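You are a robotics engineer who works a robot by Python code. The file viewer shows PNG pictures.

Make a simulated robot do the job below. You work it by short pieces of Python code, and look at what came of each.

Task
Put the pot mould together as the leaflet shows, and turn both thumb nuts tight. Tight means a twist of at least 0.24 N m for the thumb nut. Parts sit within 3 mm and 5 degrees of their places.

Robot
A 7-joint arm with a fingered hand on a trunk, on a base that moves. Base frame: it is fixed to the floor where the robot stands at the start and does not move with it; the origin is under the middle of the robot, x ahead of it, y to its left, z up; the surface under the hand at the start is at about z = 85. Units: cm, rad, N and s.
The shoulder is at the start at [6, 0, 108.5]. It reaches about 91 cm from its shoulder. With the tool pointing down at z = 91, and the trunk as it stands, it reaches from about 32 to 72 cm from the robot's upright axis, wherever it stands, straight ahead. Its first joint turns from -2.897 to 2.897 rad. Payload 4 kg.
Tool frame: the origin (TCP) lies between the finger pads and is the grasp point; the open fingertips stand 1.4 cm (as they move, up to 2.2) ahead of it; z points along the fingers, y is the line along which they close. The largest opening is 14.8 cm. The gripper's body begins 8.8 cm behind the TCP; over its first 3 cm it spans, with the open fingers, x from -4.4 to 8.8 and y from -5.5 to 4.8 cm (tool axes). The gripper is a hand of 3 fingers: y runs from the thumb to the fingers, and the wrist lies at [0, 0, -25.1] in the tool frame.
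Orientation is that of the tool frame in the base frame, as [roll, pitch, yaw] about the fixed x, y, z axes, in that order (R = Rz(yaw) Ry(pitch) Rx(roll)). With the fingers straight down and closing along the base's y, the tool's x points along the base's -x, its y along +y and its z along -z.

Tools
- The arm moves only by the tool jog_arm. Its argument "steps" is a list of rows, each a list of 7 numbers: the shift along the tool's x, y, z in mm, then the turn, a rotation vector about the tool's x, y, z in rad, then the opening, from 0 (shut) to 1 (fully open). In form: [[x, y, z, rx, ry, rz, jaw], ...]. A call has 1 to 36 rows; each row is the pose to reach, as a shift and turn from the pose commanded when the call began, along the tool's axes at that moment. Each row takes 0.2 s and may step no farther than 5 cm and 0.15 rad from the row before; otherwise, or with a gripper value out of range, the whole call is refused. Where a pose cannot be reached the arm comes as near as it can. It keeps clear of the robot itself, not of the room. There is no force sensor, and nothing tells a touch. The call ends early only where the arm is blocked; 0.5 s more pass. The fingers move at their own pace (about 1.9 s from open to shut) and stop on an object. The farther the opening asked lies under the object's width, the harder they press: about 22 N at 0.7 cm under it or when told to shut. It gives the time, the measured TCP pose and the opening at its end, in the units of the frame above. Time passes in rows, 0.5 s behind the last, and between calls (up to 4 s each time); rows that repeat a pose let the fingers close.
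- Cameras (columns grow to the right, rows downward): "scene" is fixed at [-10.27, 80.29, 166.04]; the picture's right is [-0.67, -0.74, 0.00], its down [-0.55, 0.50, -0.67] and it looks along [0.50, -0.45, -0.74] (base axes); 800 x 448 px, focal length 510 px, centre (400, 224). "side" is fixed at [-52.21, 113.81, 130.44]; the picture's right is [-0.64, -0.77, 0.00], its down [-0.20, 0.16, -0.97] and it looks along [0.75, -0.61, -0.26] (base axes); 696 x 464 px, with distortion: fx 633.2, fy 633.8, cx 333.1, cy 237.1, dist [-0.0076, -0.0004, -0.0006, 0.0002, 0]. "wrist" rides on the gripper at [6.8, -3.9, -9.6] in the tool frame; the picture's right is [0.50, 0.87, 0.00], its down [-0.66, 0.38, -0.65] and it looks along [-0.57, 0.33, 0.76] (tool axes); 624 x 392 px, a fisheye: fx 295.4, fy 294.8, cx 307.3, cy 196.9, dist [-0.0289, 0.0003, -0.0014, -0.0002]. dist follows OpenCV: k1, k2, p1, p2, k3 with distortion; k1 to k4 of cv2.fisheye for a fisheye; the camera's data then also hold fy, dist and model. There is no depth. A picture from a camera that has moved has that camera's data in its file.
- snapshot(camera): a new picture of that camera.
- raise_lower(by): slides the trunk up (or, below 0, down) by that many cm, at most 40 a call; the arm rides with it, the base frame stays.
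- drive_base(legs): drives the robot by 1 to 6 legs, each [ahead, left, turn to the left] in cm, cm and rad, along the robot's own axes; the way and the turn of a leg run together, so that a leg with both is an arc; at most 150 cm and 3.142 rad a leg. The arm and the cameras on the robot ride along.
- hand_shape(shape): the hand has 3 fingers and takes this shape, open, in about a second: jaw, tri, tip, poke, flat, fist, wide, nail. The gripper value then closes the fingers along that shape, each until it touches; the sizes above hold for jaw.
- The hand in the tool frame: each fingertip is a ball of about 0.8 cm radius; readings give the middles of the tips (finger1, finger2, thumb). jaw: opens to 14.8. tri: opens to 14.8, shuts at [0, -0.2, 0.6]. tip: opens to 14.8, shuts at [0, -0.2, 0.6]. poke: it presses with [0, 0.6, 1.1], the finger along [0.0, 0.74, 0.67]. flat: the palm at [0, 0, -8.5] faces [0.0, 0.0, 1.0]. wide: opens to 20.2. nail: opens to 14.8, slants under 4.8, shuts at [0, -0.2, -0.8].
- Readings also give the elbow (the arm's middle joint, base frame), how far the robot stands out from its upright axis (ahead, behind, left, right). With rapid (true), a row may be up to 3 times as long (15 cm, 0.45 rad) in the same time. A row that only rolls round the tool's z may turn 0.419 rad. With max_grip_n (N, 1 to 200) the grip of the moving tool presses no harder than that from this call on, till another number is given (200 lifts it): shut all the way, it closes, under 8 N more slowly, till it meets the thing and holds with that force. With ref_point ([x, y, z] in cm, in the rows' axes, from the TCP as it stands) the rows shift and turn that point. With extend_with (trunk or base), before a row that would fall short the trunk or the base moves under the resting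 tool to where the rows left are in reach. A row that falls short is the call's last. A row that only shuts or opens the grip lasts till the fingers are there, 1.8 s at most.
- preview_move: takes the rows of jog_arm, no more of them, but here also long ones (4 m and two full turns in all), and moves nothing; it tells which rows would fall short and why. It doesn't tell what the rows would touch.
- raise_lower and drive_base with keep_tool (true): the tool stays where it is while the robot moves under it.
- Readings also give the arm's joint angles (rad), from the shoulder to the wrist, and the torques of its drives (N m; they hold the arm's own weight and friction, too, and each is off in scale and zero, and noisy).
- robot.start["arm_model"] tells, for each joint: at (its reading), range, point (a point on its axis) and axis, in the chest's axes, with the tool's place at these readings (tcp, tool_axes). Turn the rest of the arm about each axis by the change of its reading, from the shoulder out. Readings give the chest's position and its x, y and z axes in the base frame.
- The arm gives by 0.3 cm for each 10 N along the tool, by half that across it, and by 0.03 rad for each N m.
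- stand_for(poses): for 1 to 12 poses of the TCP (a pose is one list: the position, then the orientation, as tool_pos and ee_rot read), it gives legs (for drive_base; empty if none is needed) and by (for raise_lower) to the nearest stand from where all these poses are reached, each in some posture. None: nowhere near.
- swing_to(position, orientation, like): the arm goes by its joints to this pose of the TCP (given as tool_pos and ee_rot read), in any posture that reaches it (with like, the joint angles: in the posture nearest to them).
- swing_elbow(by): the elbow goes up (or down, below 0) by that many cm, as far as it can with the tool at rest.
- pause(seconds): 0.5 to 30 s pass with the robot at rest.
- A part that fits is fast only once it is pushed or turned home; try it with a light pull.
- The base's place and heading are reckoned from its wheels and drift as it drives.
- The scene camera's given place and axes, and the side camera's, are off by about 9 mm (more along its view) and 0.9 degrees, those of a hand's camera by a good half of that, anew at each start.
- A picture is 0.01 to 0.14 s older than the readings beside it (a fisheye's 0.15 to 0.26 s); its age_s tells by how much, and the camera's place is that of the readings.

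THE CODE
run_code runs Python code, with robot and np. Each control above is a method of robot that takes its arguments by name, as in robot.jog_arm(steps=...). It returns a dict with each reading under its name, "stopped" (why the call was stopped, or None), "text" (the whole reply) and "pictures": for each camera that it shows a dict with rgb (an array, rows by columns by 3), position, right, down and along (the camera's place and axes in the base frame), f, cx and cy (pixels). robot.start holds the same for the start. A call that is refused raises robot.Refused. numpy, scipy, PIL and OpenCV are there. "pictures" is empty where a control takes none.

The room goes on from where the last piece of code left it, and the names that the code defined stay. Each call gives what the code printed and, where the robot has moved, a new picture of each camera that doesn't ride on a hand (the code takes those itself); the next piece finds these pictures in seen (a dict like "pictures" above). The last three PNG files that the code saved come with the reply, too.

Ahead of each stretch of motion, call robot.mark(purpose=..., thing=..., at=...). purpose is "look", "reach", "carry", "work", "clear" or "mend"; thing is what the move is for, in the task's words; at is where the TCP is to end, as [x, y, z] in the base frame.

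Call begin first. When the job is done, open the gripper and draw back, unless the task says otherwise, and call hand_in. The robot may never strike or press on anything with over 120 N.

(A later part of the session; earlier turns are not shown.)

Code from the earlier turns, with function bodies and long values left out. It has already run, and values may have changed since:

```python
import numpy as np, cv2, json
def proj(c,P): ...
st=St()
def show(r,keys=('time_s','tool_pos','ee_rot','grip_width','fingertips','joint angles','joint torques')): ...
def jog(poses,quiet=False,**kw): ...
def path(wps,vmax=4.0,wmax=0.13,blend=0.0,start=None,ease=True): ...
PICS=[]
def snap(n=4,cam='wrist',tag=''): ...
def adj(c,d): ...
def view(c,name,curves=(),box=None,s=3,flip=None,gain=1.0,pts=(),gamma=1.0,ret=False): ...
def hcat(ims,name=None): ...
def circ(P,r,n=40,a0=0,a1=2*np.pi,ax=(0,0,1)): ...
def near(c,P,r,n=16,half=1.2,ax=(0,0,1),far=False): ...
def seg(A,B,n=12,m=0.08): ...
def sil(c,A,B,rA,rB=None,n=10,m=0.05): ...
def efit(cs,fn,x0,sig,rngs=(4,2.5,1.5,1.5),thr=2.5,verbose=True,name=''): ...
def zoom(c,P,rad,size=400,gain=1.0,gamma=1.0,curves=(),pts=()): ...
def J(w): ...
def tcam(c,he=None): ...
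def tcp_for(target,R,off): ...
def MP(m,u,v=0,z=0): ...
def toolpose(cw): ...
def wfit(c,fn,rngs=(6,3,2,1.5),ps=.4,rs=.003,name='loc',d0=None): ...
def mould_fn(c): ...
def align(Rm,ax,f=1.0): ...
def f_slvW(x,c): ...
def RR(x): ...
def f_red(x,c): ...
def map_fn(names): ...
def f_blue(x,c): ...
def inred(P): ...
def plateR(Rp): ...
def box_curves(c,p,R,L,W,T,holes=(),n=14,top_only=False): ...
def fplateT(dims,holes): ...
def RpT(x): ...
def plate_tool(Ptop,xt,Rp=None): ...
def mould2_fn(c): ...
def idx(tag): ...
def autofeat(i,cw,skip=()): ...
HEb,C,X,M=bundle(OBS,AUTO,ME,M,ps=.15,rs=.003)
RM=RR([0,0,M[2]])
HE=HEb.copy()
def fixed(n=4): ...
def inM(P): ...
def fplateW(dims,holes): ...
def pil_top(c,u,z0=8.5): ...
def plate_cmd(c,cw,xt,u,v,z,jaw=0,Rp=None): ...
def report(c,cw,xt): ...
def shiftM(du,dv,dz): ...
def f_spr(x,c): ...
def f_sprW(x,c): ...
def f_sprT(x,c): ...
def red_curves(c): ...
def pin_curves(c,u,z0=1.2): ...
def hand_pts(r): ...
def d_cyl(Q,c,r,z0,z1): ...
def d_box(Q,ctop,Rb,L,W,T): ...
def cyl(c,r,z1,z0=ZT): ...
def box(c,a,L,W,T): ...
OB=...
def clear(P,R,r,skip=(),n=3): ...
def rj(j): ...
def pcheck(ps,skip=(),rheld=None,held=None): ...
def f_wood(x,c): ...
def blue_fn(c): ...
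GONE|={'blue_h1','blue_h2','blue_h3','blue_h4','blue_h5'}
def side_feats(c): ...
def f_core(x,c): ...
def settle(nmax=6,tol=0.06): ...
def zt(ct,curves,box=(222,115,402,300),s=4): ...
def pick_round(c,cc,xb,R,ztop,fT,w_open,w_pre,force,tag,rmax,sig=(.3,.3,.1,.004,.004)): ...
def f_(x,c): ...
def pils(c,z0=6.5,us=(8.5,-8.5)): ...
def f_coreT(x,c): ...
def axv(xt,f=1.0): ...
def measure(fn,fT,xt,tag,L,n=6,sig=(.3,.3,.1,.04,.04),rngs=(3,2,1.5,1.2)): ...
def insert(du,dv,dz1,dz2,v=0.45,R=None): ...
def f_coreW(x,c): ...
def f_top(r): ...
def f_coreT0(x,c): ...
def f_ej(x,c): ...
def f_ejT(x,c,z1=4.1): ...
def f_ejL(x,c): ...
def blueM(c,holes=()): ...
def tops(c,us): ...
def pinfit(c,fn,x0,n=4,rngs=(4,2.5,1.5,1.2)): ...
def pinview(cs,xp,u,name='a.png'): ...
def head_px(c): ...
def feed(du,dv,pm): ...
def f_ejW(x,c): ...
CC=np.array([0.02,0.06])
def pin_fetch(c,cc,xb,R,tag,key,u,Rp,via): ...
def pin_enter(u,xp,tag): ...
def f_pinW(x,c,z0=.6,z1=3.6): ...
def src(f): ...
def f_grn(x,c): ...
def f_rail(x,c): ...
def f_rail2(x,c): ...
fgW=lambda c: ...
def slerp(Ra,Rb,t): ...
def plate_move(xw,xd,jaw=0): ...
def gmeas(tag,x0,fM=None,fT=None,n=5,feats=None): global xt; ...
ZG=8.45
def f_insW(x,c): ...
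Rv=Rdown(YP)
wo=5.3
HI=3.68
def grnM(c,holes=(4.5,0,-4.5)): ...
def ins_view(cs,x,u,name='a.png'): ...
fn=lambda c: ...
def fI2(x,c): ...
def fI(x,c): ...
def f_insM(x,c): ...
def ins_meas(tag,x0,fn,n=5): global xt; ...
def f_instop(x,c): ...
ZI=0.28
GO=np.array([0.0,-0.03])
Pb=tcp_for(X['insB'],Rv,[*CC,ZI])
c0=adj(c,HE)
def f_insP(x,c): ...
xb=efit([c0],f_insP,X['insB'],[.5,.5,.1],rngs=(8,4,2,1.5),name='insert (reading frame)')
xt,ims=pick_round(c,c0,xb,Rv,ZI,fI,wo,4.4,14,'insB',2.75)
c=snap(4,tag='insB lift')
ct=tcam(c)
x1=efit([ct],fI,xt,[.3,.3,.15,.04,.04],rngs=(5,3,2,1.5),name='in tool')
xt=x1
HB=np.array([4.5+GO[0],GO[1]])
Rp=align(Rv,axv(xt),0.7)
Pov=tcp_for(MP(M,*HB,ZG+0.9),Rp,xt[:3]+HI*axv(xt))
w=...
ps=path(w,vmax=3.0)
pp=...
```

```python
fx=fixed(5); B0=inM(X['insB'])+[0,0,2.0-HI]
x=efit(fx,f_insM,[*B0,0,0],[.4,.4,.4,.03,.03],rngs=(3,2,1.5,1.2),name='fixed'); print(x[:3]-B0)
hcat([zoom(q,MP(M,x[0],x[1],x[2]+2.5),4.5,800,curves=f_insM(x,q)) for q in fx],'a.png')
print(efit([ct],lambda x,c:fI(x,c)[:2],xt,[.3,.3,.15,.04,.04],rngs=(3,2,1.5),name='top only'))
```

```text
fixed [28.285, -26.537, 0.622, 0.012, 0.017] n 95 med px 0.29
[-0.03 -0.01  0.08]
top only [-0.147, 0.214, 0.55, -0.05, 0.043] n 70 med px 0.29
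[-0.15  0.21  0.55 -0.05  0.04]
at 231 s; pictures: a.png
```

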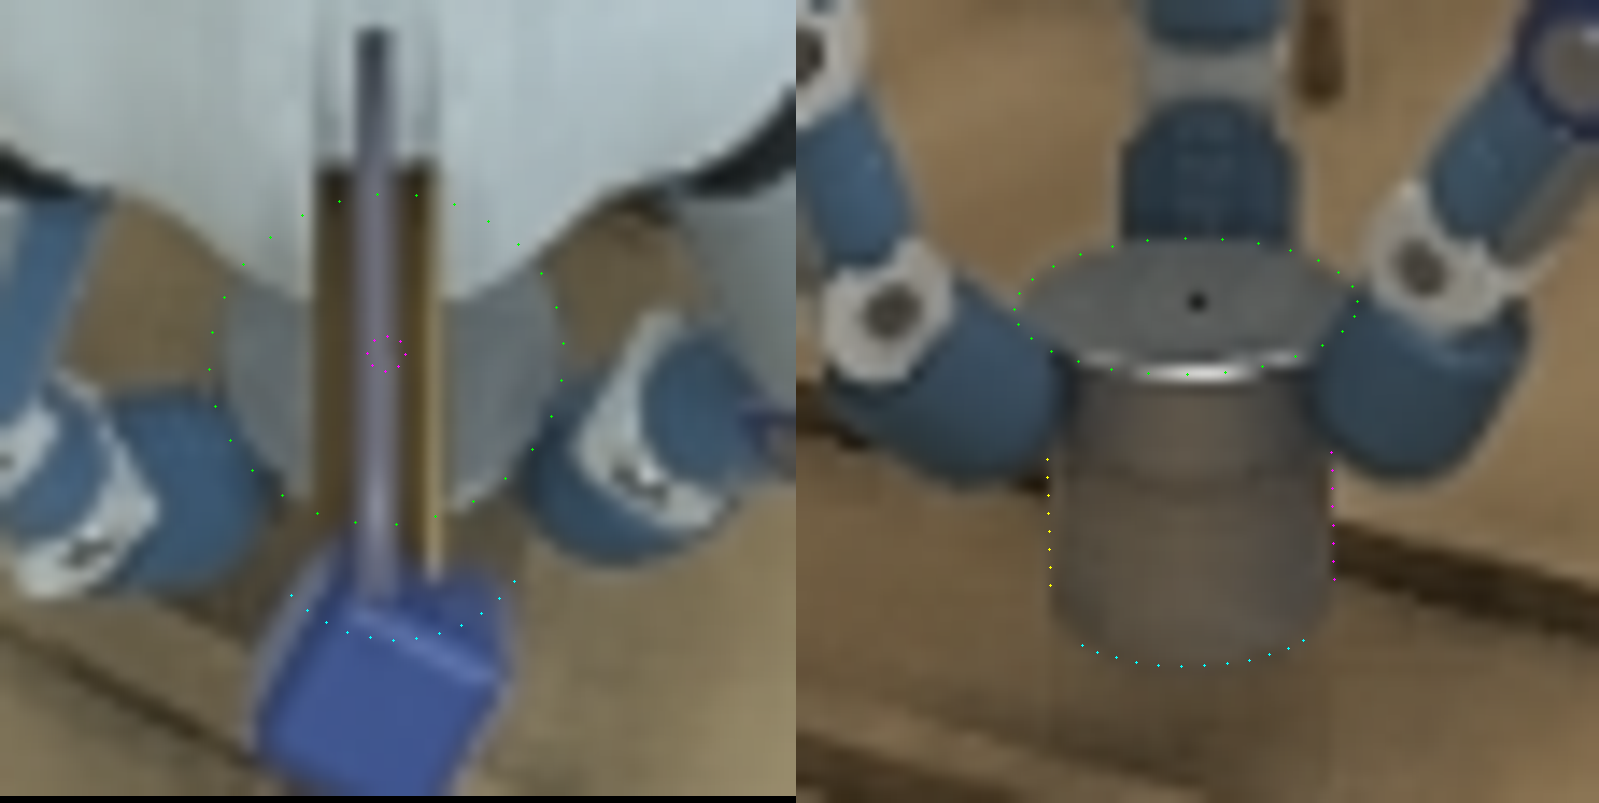

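```python
xt=np.array([0.03,0.11,0.28,-0.02,0.015])
Rp=align(Rv,axv(xt),1.0)
Pov=tcp_for(MP(M,*HB,ZG+0.9),Rp,xt[:3]+HI*axv(xt))+shiftM(-0.0,0.08,0)
w=[(st.p+shiftM(-2,1.5,3),Rv,0),(MP(M,6.5,-9,15),Rp,0),(Pov+shiftM(0,-3.5,2.0),Rp,0),(Pov+shiftM(0,-.5,1.4),Rp,0),(Pov,Rp,0)]
ps=path(w,vmax=3.0); print(pcheck(ps,rheld=2.4,held=(pp,0),skip=('board',)))
jog(ps)
fn=lambda c: grnM(c,(-4.5,))+pil_top(c,-8.5,9.0)+side_feats(c)
c,cw,cs,xi,b=ins_meas('insB over',[*HB,ZG+.9,0,0],fn)
ins_view(cs,xi,4.5)
hcat([view(cw,None,[proj(cw,q) for q in fn(cw)],(0,0,624,392),2.2,ret=True)],'b.png')
```

```text
clearance [(0.6, 'grnM'), (0.71, 'pilL'), (0.89, 'iM'), (1.14, 'cL'), (1.42, 'rail2')]
0.6
{'time_s': 234.9, 'tool_pos': [50.92, 43.41, 100.66], 'ee_rot': [-3.123, -0.02, 1.901], 'grip_width': 3.22, 'fingertips': [[2.14, 1.23, 0.63], [-1.86, 1.07, 0.51], [0.06, -2.26, 0.6]], 'joint angles': [-0.461, 0.799, -0.841, 1.248, 0.593, 1.36, -0.335], 'joint torques': [0.06, -16.87, -4.48, -5.55, 0.15, 0.09, 0.01]} 
loc shift [ 0.29 -0.18 -0.12] rot [ 1.72  8.1  -5.52] n 206 med px 0.36 tcp(map) [ 51.06  43.07 100.52]
insert bottom u,v,z,lean [4.662, -0.119, 9.461, -0.031, 0.024] n 163 med px 0.27
in tool [0.211, 0.02, 0.045, 0.002, -0.006] n 63 med px 0.14
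wrist only [ 4.63 -0.14  9.45]
at 235 s; pictures: scene, side, a.png, b.png
```

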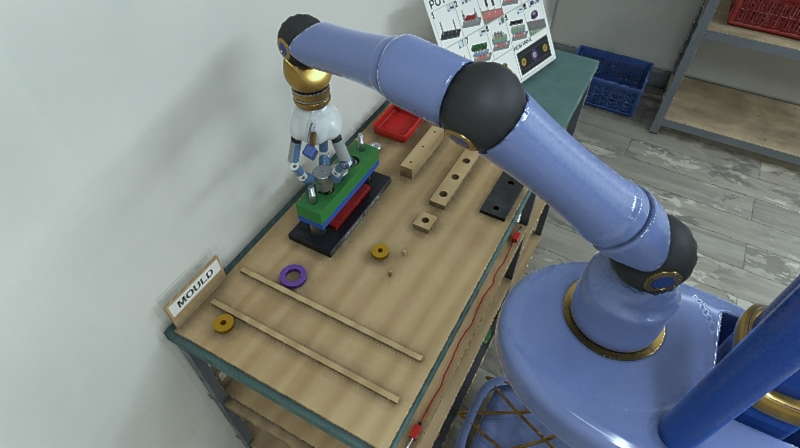

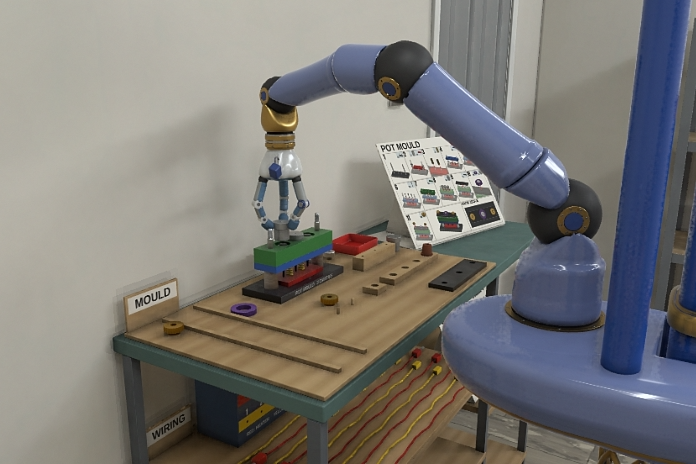

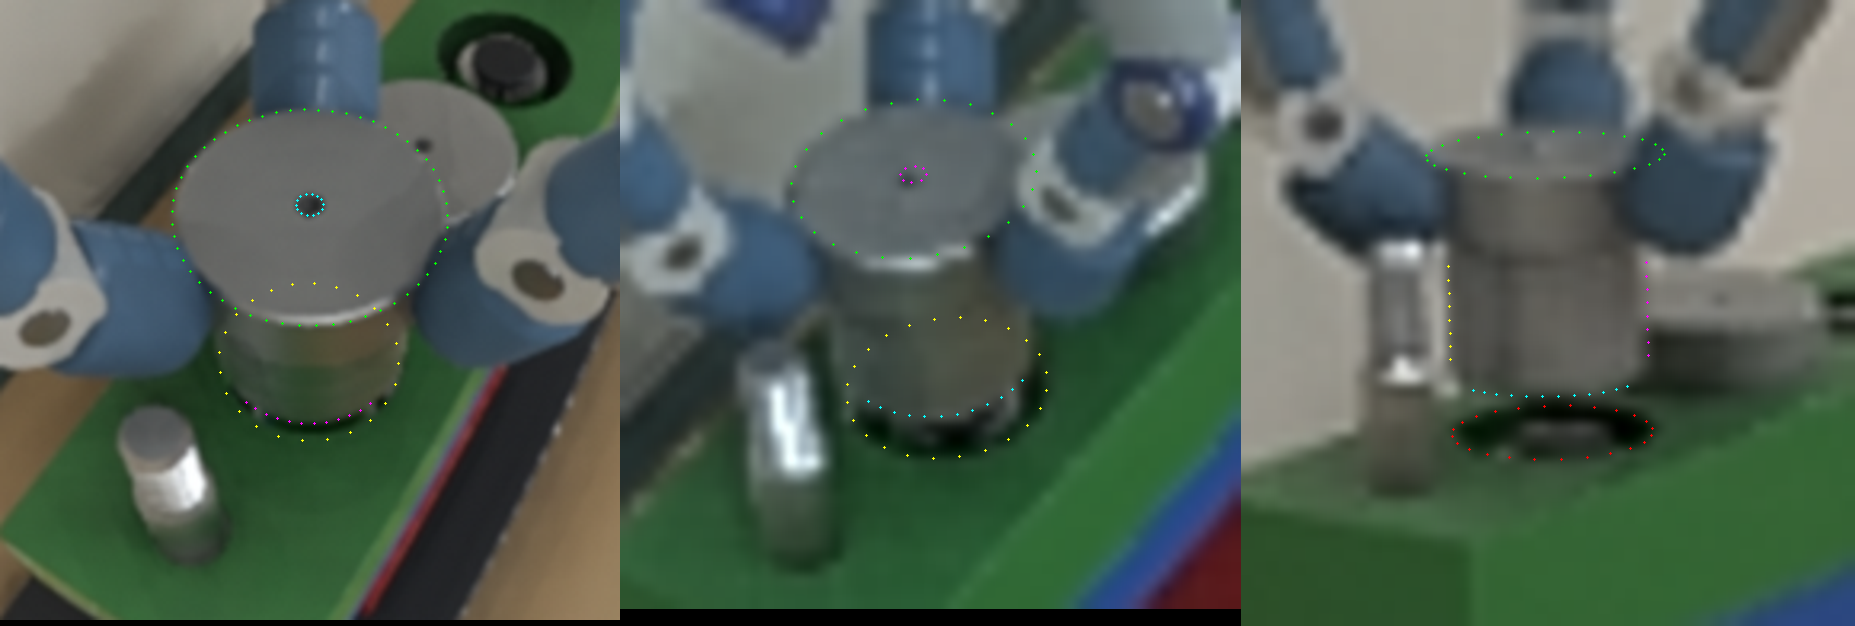

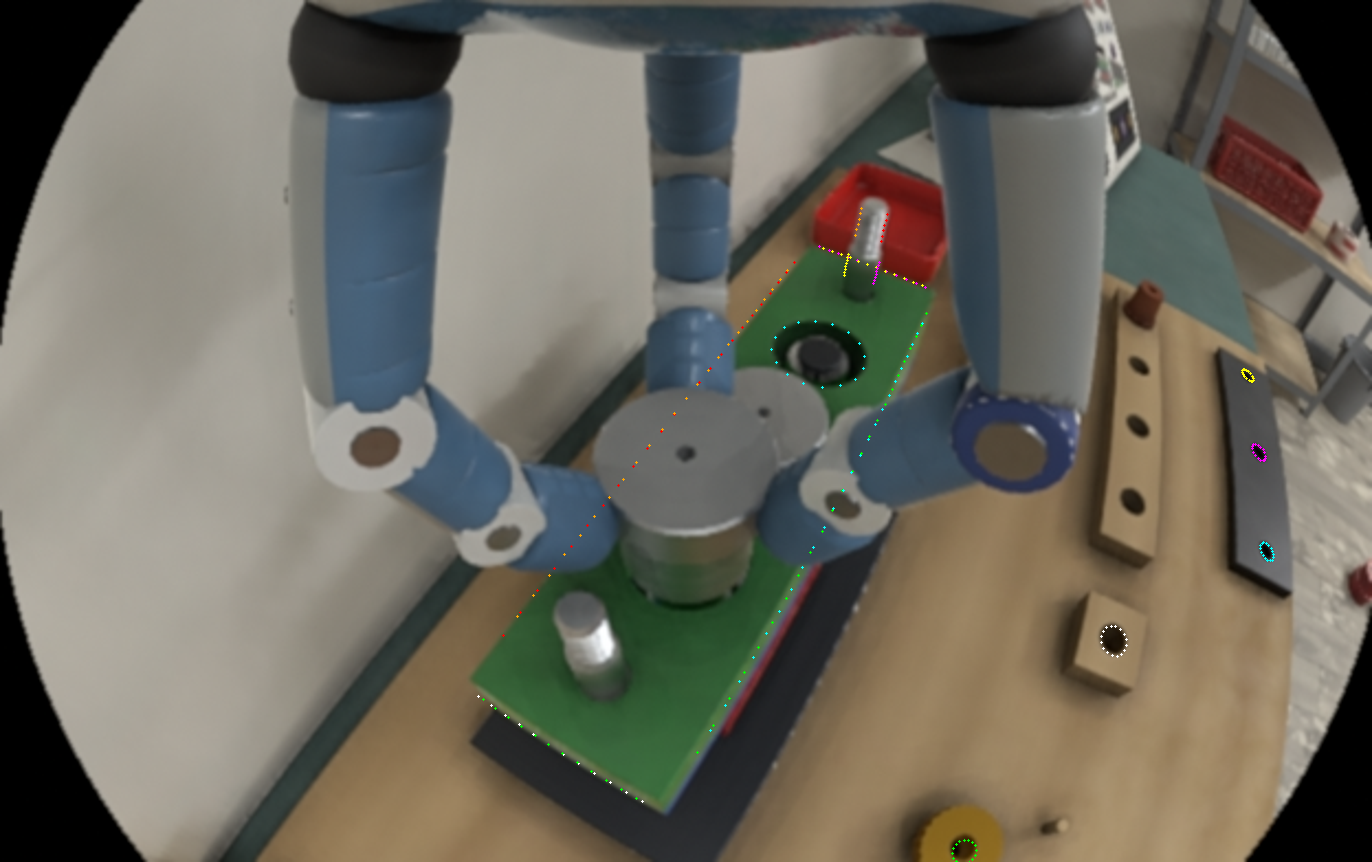

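```python
def grnT(c,holes=()):
    out=box_curves(c,MP(M,*GO,ZG),RM,21.0,5.6,3.0,[(u,1.62) for u in holes],n=24,top_only=True)
    return out
def baseT(c):
    m=M; L,Wd=m[4],m[5]; dz=np.array([0,0,m[6]])
    return [seg(MP(m,L,-Wd),MP(m,0,-Wd),12),seg(MP(m,L,Wd),MP(m,L,-Wd),8)]
fn=lambda c: [q for i,q in enumerate(grnT(c,(-4.5,))) if i not in(1,)]+pil_top(c,-8.5,9.0)+pil_top(c,8.5,9.0)+side_feats(c)+[circ(MP(M,-.01,.04,9.65),.19,10)]
for ff in(fn,side_feats,lambda c: side_feats(c)+pil_top(c,-8.5,9.0)+pil_top(c,8.5,9.0)):
    cw=wfit(c,ff,rngs=(4,2,1.5)); pm,Rm=toolpose(cw); print('wrist only',inM(pm+Rm@(xt[:3]+HI*axv(xt))))
cw=wfit(c,fn,rngs=(4,2,1.5))
print(efit(cs[1:],f_insM,xi,[.4,.4,.4,.02,.02],rngs=(2,1.5,1.2),name='fixed only'))
xi=efit([cw]+cs[1:],f_insM,xi,[.4,.4,.4,.03,.03],rngs=(3,2,1.5,1.2),name='all')
hcat([view(cw,None,[proj(cw,q) for q in fn(cw)+[circ(MP(M,*HB,ZG),1.62,24)]],(150,60,624,392),3.2,ret=True)],'b.png')
```

```text
loc shift [ 0.02 -0.03  0.  ] rot [ 1.66  1.91 -0.9 ] n 192 med px 0.34 tcp(map) [ 50.88  43.24 100.69]
wrist only [ 4.84 -0.24  9.61]
loc shift [-0.05  0.04 -0.02] rot [-0.19  0.04 -0.43] n 76 med px 0.19 tcp(map) [ 50.83  43.3  100.68]
wrist only [ 4.91 -0.26  9.6 ]
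loc shift [ 0.11 -0.03 -0.11] rot [ 0.02  5.51 -2.01] n 128 med px 0.24 tcp(map) [ 50.93  43.23 100.56]
wrist only [ 4.81 -0.21  9.48]
loc shift [ 0.02 -0.03  0.  ] rot [ 1.66  1.91 -0.9 ] n 192 med px 0.34 tcp(map) [ 50.88  43.24 100.69]
fixed only [4.872, -0.186, 9.585, -0.01, 0.005] n 99 med px 0.18
[ 4.87 -0.19  9.58 -0.01  0.  ]
all [4.854, -0.21, 9.539, -0.062, 0.036] n 161 med px 0.26
at 235 s; pictures: b.png
```

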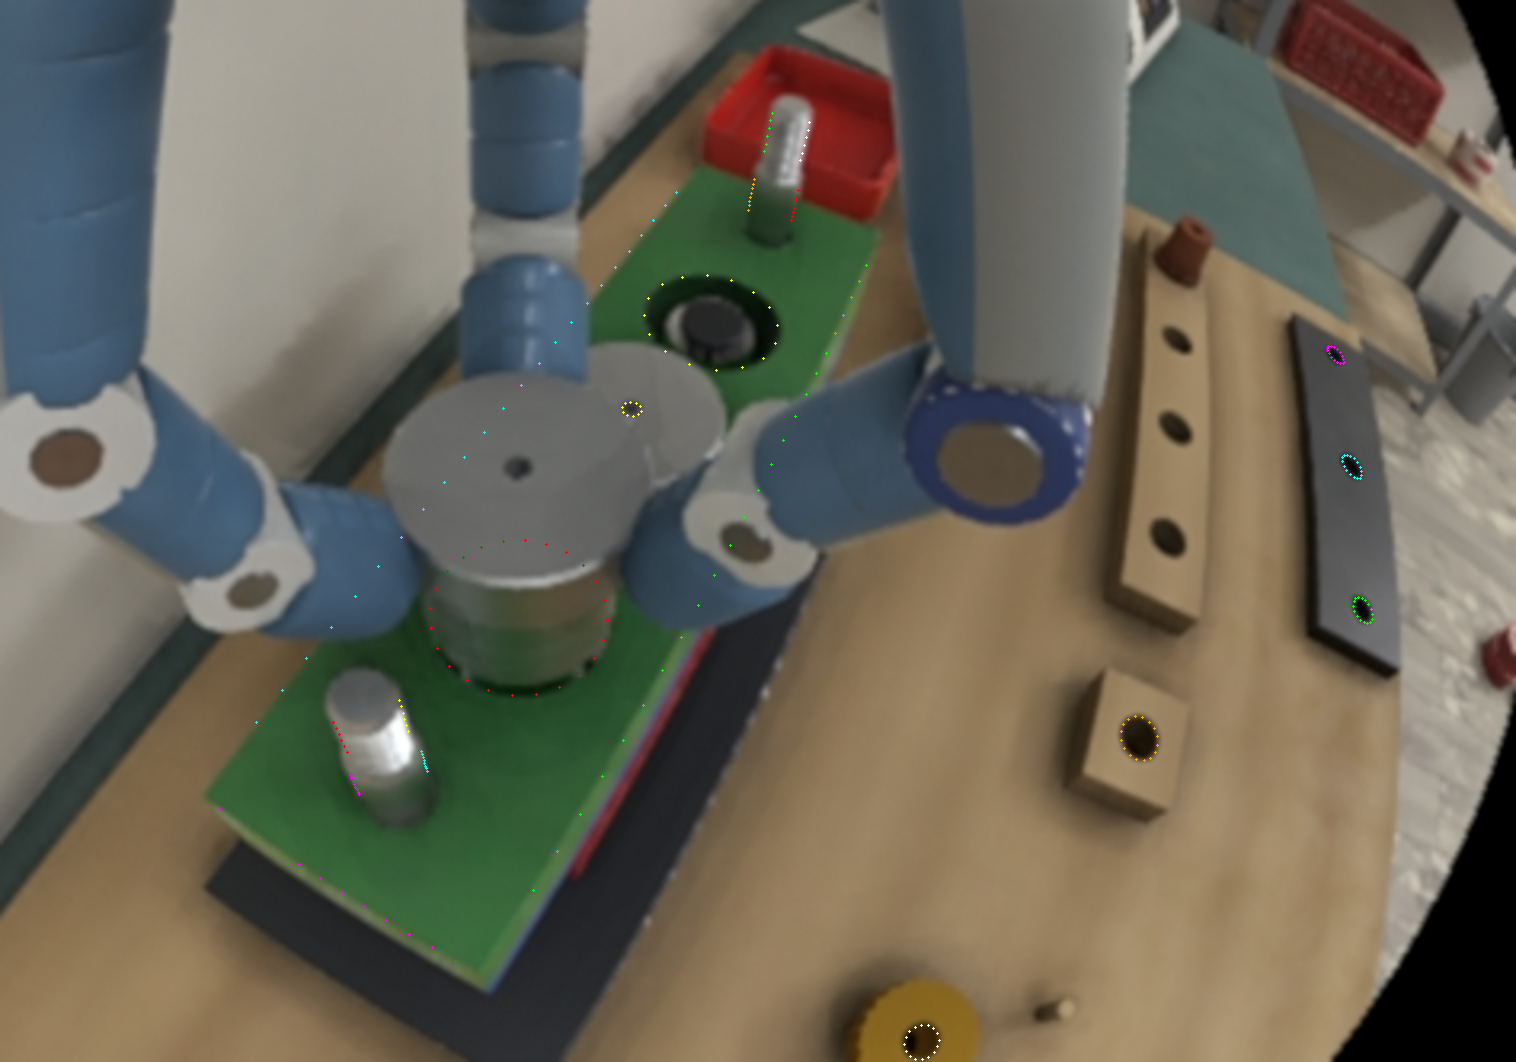

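```python
def foot_move(b,bd,R):
    """command that takes the held part's foot from mould place b to bd, with the tool turned to R"""
    Q=R@st.R.T; Pa=MP(M,*b); return (MP(M,*bd)+Q@(st.p-Pa),R,0)
fn=lambda c: [q for i,q in enumerate(grnT(c,(-4.5,))) if i!=3]+pil_top(c,-8.5,9.0)+side_feats(c)+[circ(MP(M,-.01,.04,9.65),.19,10)]
a=foot_move([4.86,-0.21,9.58],[*HB,ZG+.35],Rv); print(a[0]-st.p)
jog(path([a],vmax=0.35),quiet=True)
c,cw,cs,xi,b=ins_meas('insB low',[*HB,ZG+.35,0,0],fn)
print(efit(cs[1:],f_insM,xi,[.4,.4,.4,.02,.02],rngs=(2,1.5,1.2),name='fixed only'))
ins_view(cs,xi,4.5)
```

```text
[ 0.21 -0.23 -0.77]
loc shift [-0.05  0.23  0.09] rot [ 0.93 -2.37  1.59] n 162 med px 0.31 tcp(map) [51.05 43.17 99.93]
insert bottom u,v,z,lean [4.632, -0.05, 8.835, -0.001, 0.014] n 166 med px 0.22
in tool [0.209, 0.025, 0.051, 0.001, -0.008] n 67 med px 0.15
wrist only [ 4.64 -0.04  8.84]
fixed only [4.458, 0.024, 8.771, 0.008, -0.003] n 98 med px 0.15
[ 4.46  0.02  8.77  0.01 -0.  ]
at 236 s; pictures: scene, side, a.png
```

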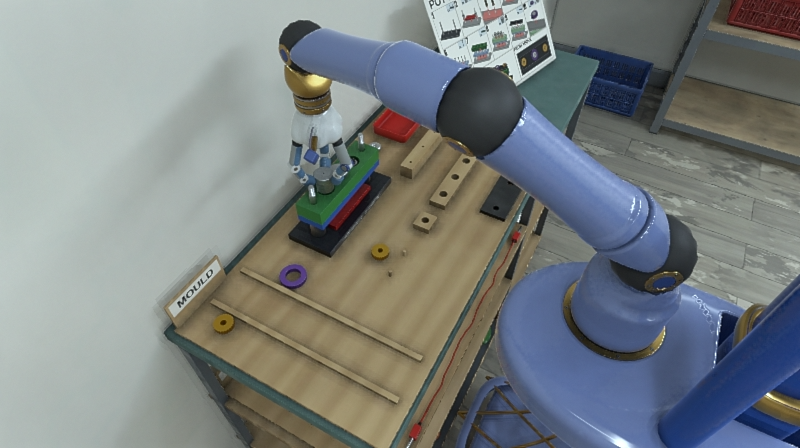

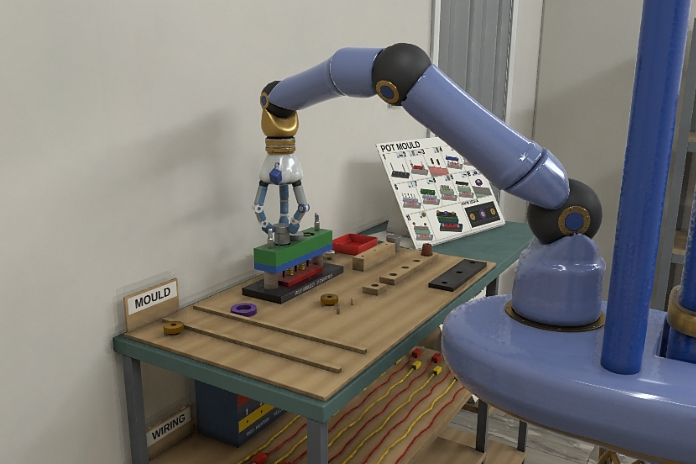

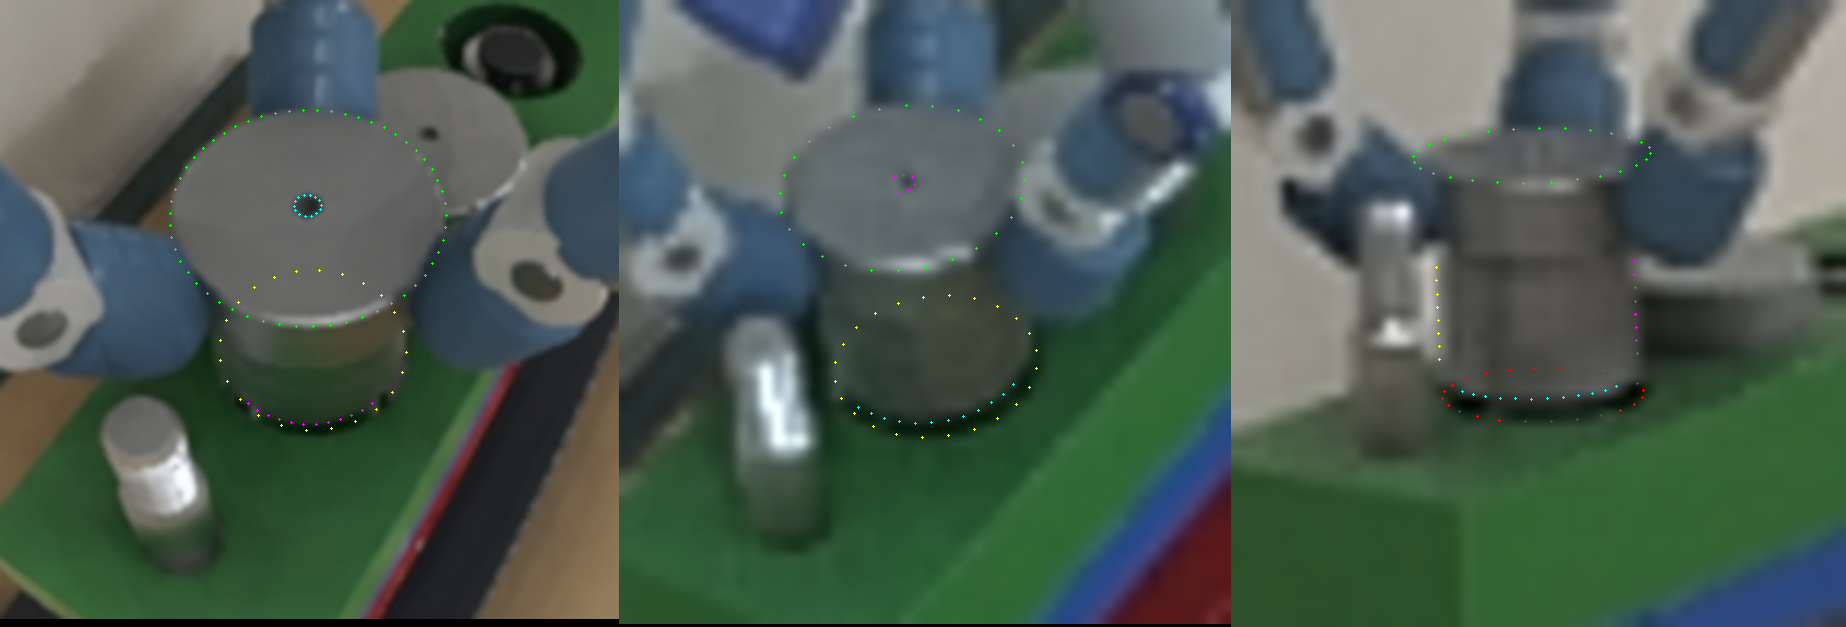

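```python
insert(-0.04,-0.02,0.15,1.45,v=0.3)
c,cw,cs,xi,b=ins_meas('insB in',[*HB,ZG-1.1,0,0],fn)
ins_view(cs,xi,4.5); print(clear(*toolpose(cw),2.35,skip=('cL',)),clear(*toolpose(cw),rj(J(4.6)),skip=('cL',)))
```

```text
{'time_s': 237.6, 'tool_pos': [51.1, 43.18, 99.1], 'ee_rot': [-3.141, 0.004, 1.9], 'grip_width': 3.38, 'fingertips': [[2.41, 1.08, 0.65], [-1.63, 1.07, 0.27], [0.01, -2.44, 0.59]], 'joint angles': [-0.487, 0.82, -0.869, 1.29, 0.614, 1.304, -0.356], 'joint torques': [2.16, -8.39, -3.45, -0.59, -0.73, -0.46, 0.03]} 
loc shift [-0.03  0.1  -0.06] rot [ 1.45 -1.43  1.42] n 160 med px 0.27 tcp(map) [51.   43.13 99.18]
insert bottom u,v,z,lean [5.01, -0.548, 7.681, -0.086, 0.096] n 102 med px 0.53
in tool [0.406, -0.024, -0.134, -0.078, -0.004] n 69 med px 0.21
wrist only [ 4.51 -0.12  8.28]
[(0.39, 'pilL'), (0.93, 'iM'), (1.97, 'grnM')] [(0.45, 'pilL'), (0.83, 'iM'), (1.97, 'grnM')]
at 238 s; pictures: scene, side, a.png
```

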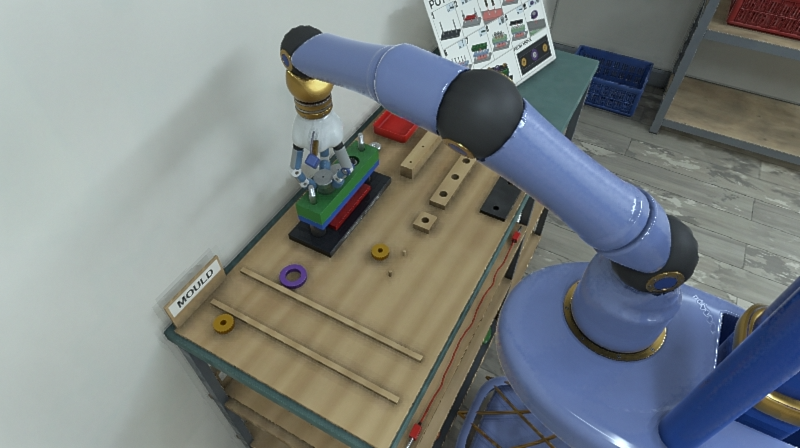

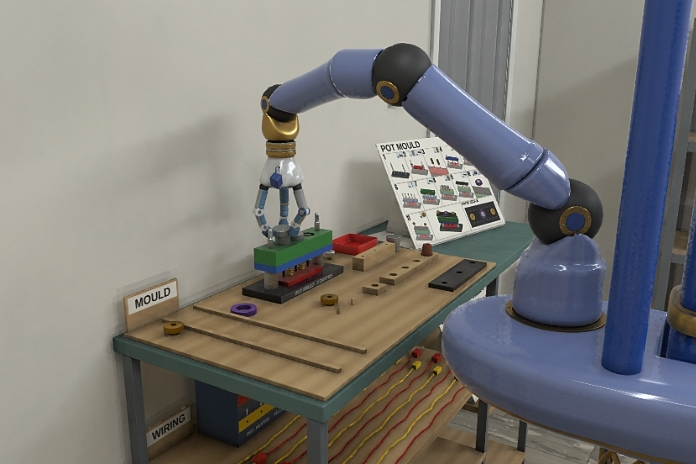

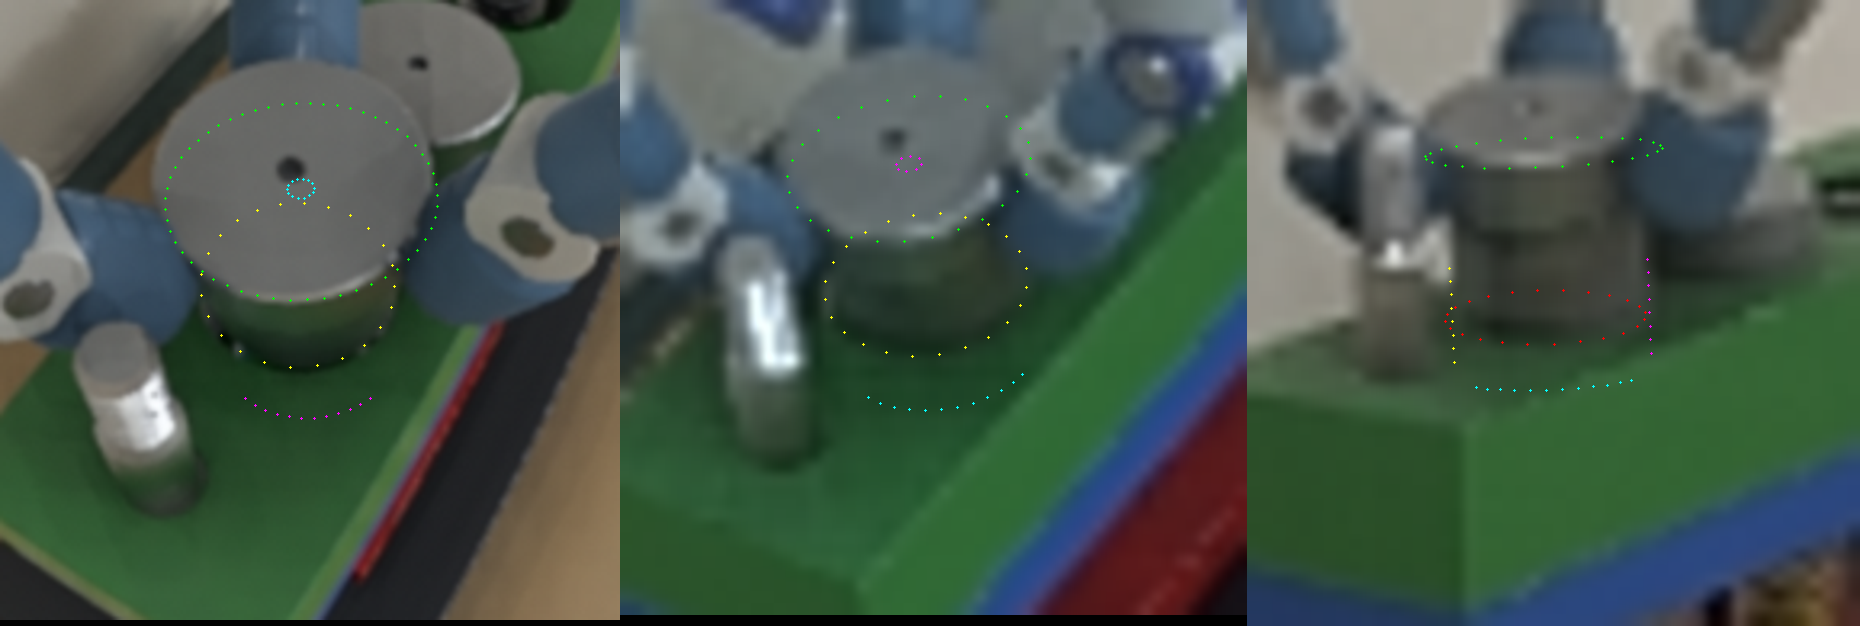

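```python
def f_top2(x,c):
    up=RM@np.array([x[3],-x[4],1.]); up/=np.linalg.norm(up); B=MP(M,*x[:3]); T=B+up*HI
    out=f_instop([*inM(T),x[3],x[4]],c)
    if c['cam']=='side': out+=sil(c,B+up*.6,B+up*1.9,1.585,n=8)+[near(c,T-up*1.2,1.9,10,.55,ax=up)]
    return out
x=efit(cs,f_top2,[4.5,-.1,8.28,.078,0],[.3,.3,.3,.05,.05],rngs=(3,2,1.5,1.2),name='all')
xf=efit(cs[1:],f_top2,x,[.3,.3,.3,.05,.05],rngs=(2,1.5,1.2),name='fixed')
hcat([zoom(q,MP(M,4.5,0,10),4.5,620,curves=f_top2(x,q)+[circ(MP(M,*HB,ZG),1.62,24)],gamma=.7) for q in cs],'a.png')
print(st.p, st.last['tool_pos'])
# where the holes really are, from the pictures with the green plate alone
def f_hole(x,c): return [circ(MP(M,x[0],x[1],ZG),x[2],40)]
cA=wfit(PICS[idx('insA low')],lambda c: grnT(c,(-4.5,))[:3]+pil_top(c,-8.5,9.0)+side_feats(c),rngs=(3,2,1.5))
print(efit([cA],f_hole,[4.5,-.03,1.62],[.2,.2,.1],rngs=(3,2,1.5)))
```

```text
all [4.34, -0.081, 8.31, 0.151, -0.02] n 185 med px 0.23
fixed [4.257, -0.042, 8.306, 0.164, -0.027] n 132 med px 0.19
[51.21 42.93 98.45] [51.1, 43.18, 99.1]
loc shift [-0.05  0.01  0.2 ] rot [ 3.76 -3.97  2.77] n 122 med px 0.26 tcp(map) [ 52.35  38.81 100.15]
 [4.593, -0.065, 1.669] n 39 med px 0.23
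[ 4.59 -0.07  1.67]
at 238 s; pictures: a.png
```

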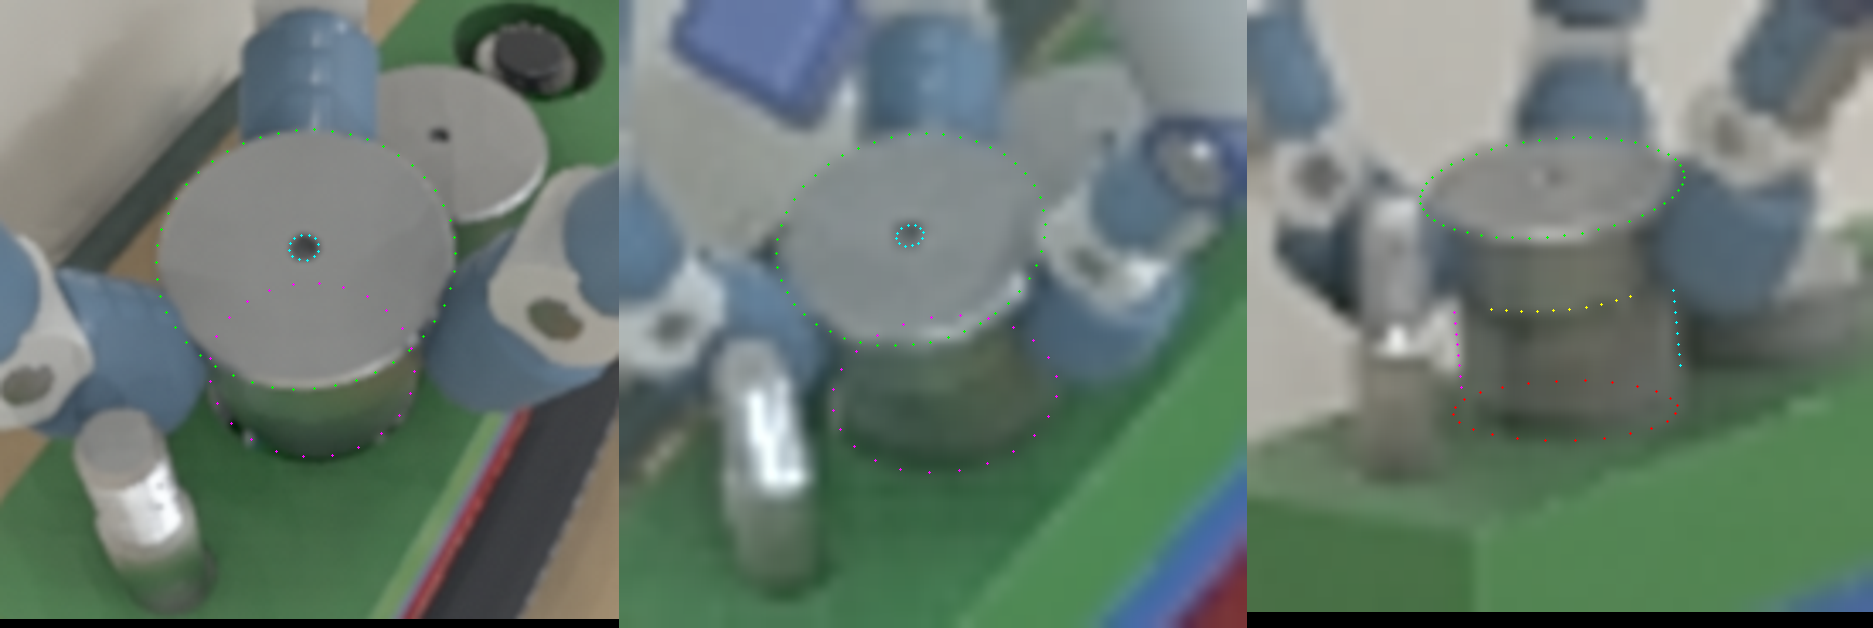

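```python
robot.mark(purpose='mend',thing='cavity insert',at=(st.p+[0,0,1.4]).tolist())
jog(path([(st.p+shiftM(0.1,0,1.45),st.R,0)],vmax=0.5))
c=snap(5,tag='insB back'); cw=wfit(c,fn); fx=fixed(5); cs=[cw]+fx
x=efit(cs,f_top2,[4.45,-.05,8.95,.08,0],[.3,.3,.3,.08,.08],rngs=(7,4,2,1.5,1.2),name='all')
xf=efit(cs[1:],f_top2,x,[.3,.3,.3,.05,.05],rngs=(2,1.5,1.2),name='fixed')
xf2=efit(cs[1:],f_insM,x,[.3,.3,.3,.05,.05],rngs=(2,1.5,1.2),name='fixed with foot')
hcat([zoom(q,MP(M,4.5,0,10.3),4.5,620,curves=f_insM(x,q)+[circ(MP(M,*HB,ZG),1.62,24)],gamma=.7) for q in cs],'a.png')
```

```text
{'time_s': 239.1, 'tool_pos': [50.98, 42.95, 100.06], 'ee_rot': [-3.139, 0.002, 1.9], 'grip_width': 3.23, 'fingertips': [[2.04, 1.36, 0.49], [-2.1, 0.96, 0.5], [0.01, -2.44, 0.59]], 'joint angles': [-0.483, 0.81, -0.867, 1.272, 0.604, 1.326, -0.349], 'joint torques': [0.15, -16.5, -4.69, -5.77, 0.09, 0.04, 0.05]} 
loc shift [ 0.1   0.03 -0.09] rot [2.18 0.52 1.98] n 162 med px 0.30 tcp(map) [51.1  43.11 99.89]
all [4.498, -0.118, 8.987, 0.009, 0.026] n 181 med px 0.29
fixed [4.364, -0.023, 8.995, 0.018, -0.009] n 128 med px 0.17
fixed with foot [4.381, -0.029, 8.985, 0.012, -0.003] n 102 med px 0.14
at 239 s; pictures: scene, side, a.png
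```

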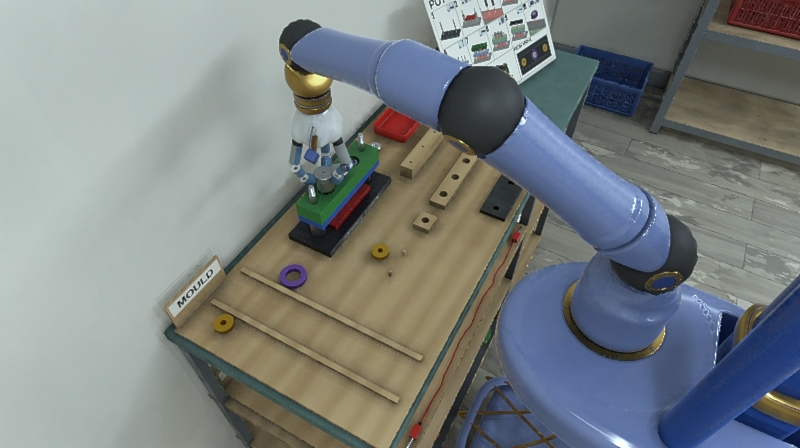

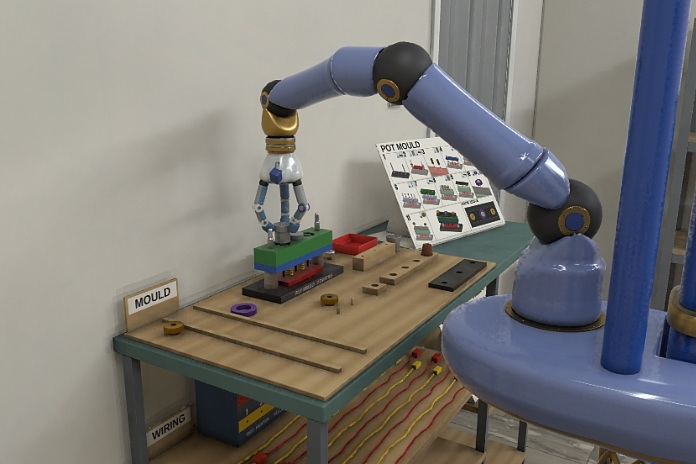

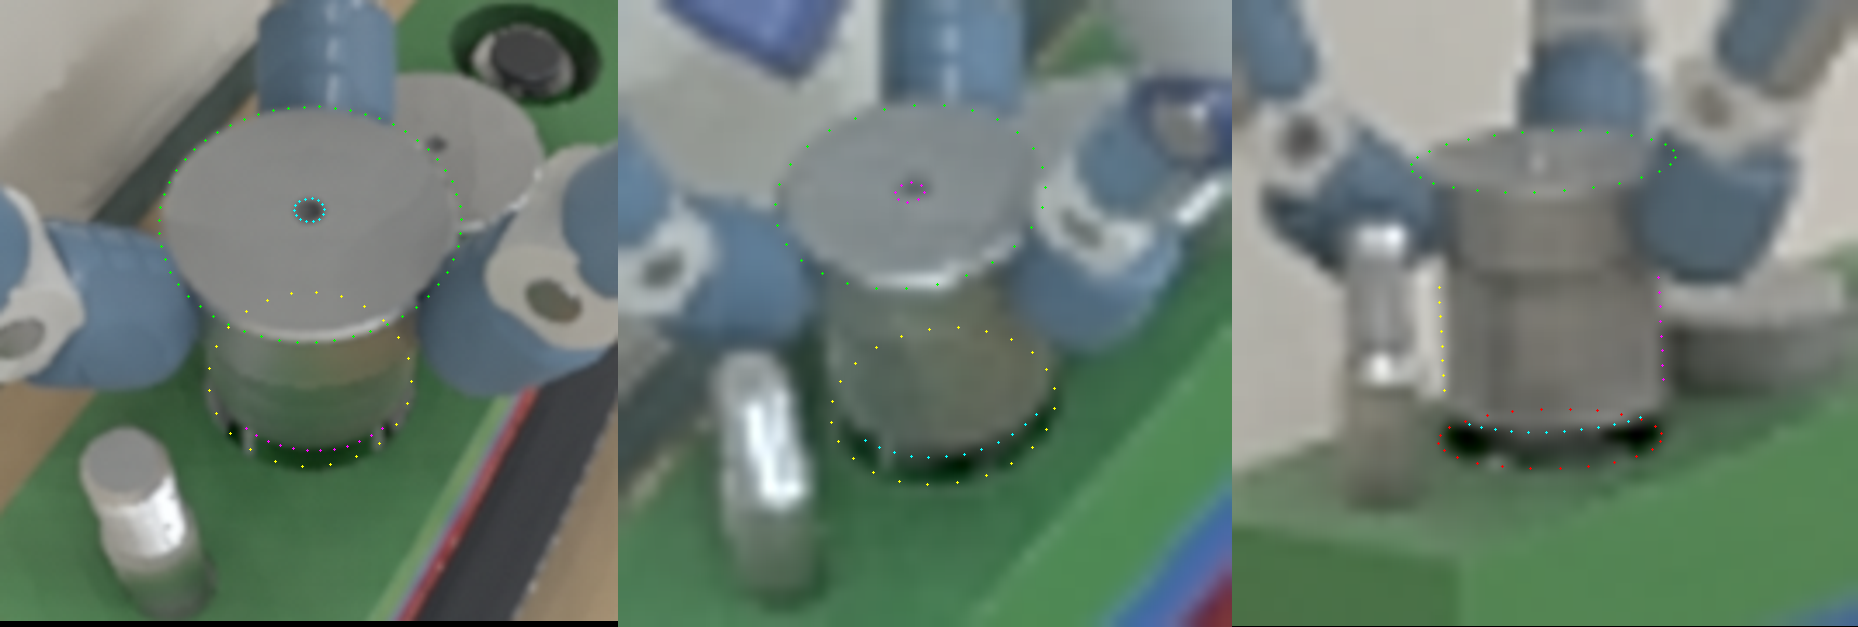

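```python
robot.mark(purpose='carry',thing='cavity insert',at=MP(M,4.5,0,11.0).tolist())
insert(0.15,-0.02,0.25,0.95,v=0.25)
def chk(tag,x0,rngs=(5,3,2,1.5,1.2),n=5):
    c=snap(n,tag=tag); cw=wfit(c,fn); fx=fixed(n); cs=[cw]+fx
    x=efit(cs,f_top2,x0,[.3,.3,.3,.08,.08],rngs=rngs,name='all')
    xf=efit(cs[1:],f_top2,x,[.3,.3,.3,.05,.05],rngs=(2,1.5,1.2),name='fixed')
    hcat([zoom(q,MP(M,x[0],0,10.3),4.5,620,curves=f_top2(x,q)+[circ(MP(M,*HB,ZG),1.62,24)],gamma=.7) for q in cs],'a.png')
    return c,cw,cs,x,xf
c,cw,cs,x,xf=chk('insB in2',[4.5,-.05,8.1,0,0])
```

```text
{'time_s': 240.2, 'tool_pos': [51.09, 43.2, 98.96], 'ee_rot': [-3.139, 0.002, 1.9], 'grip_width': 3.2, 'fingertips': [[2.2, 1.32, 0.61], [-1.94, 1.13, 0.66], [0.01, -2.44, 0.59]], 'joint angles': [-0.487, 0.819, -0.859, 1.29, 0.609, 1.302, -0.349], 'joint torques': [-0.4, -16.45, -4.53, -5.49, 0.15, 0.03, 0.04]} 
loc shift [-0.12  0.06  0.08] rot [ 1.93 -0.25  3.82] n 164 med px 0.26 tcp(map) [51.01 43.31 99.03]
all [4.654, -0.018, 7.865, -0.017, 0.027] n 183 med px 0.30
fixed [4.687, -0.179, 7.994, 0.023, 0.016] n 130 med px 0.19
at 240 s; pictures: scene, side, a.png
```

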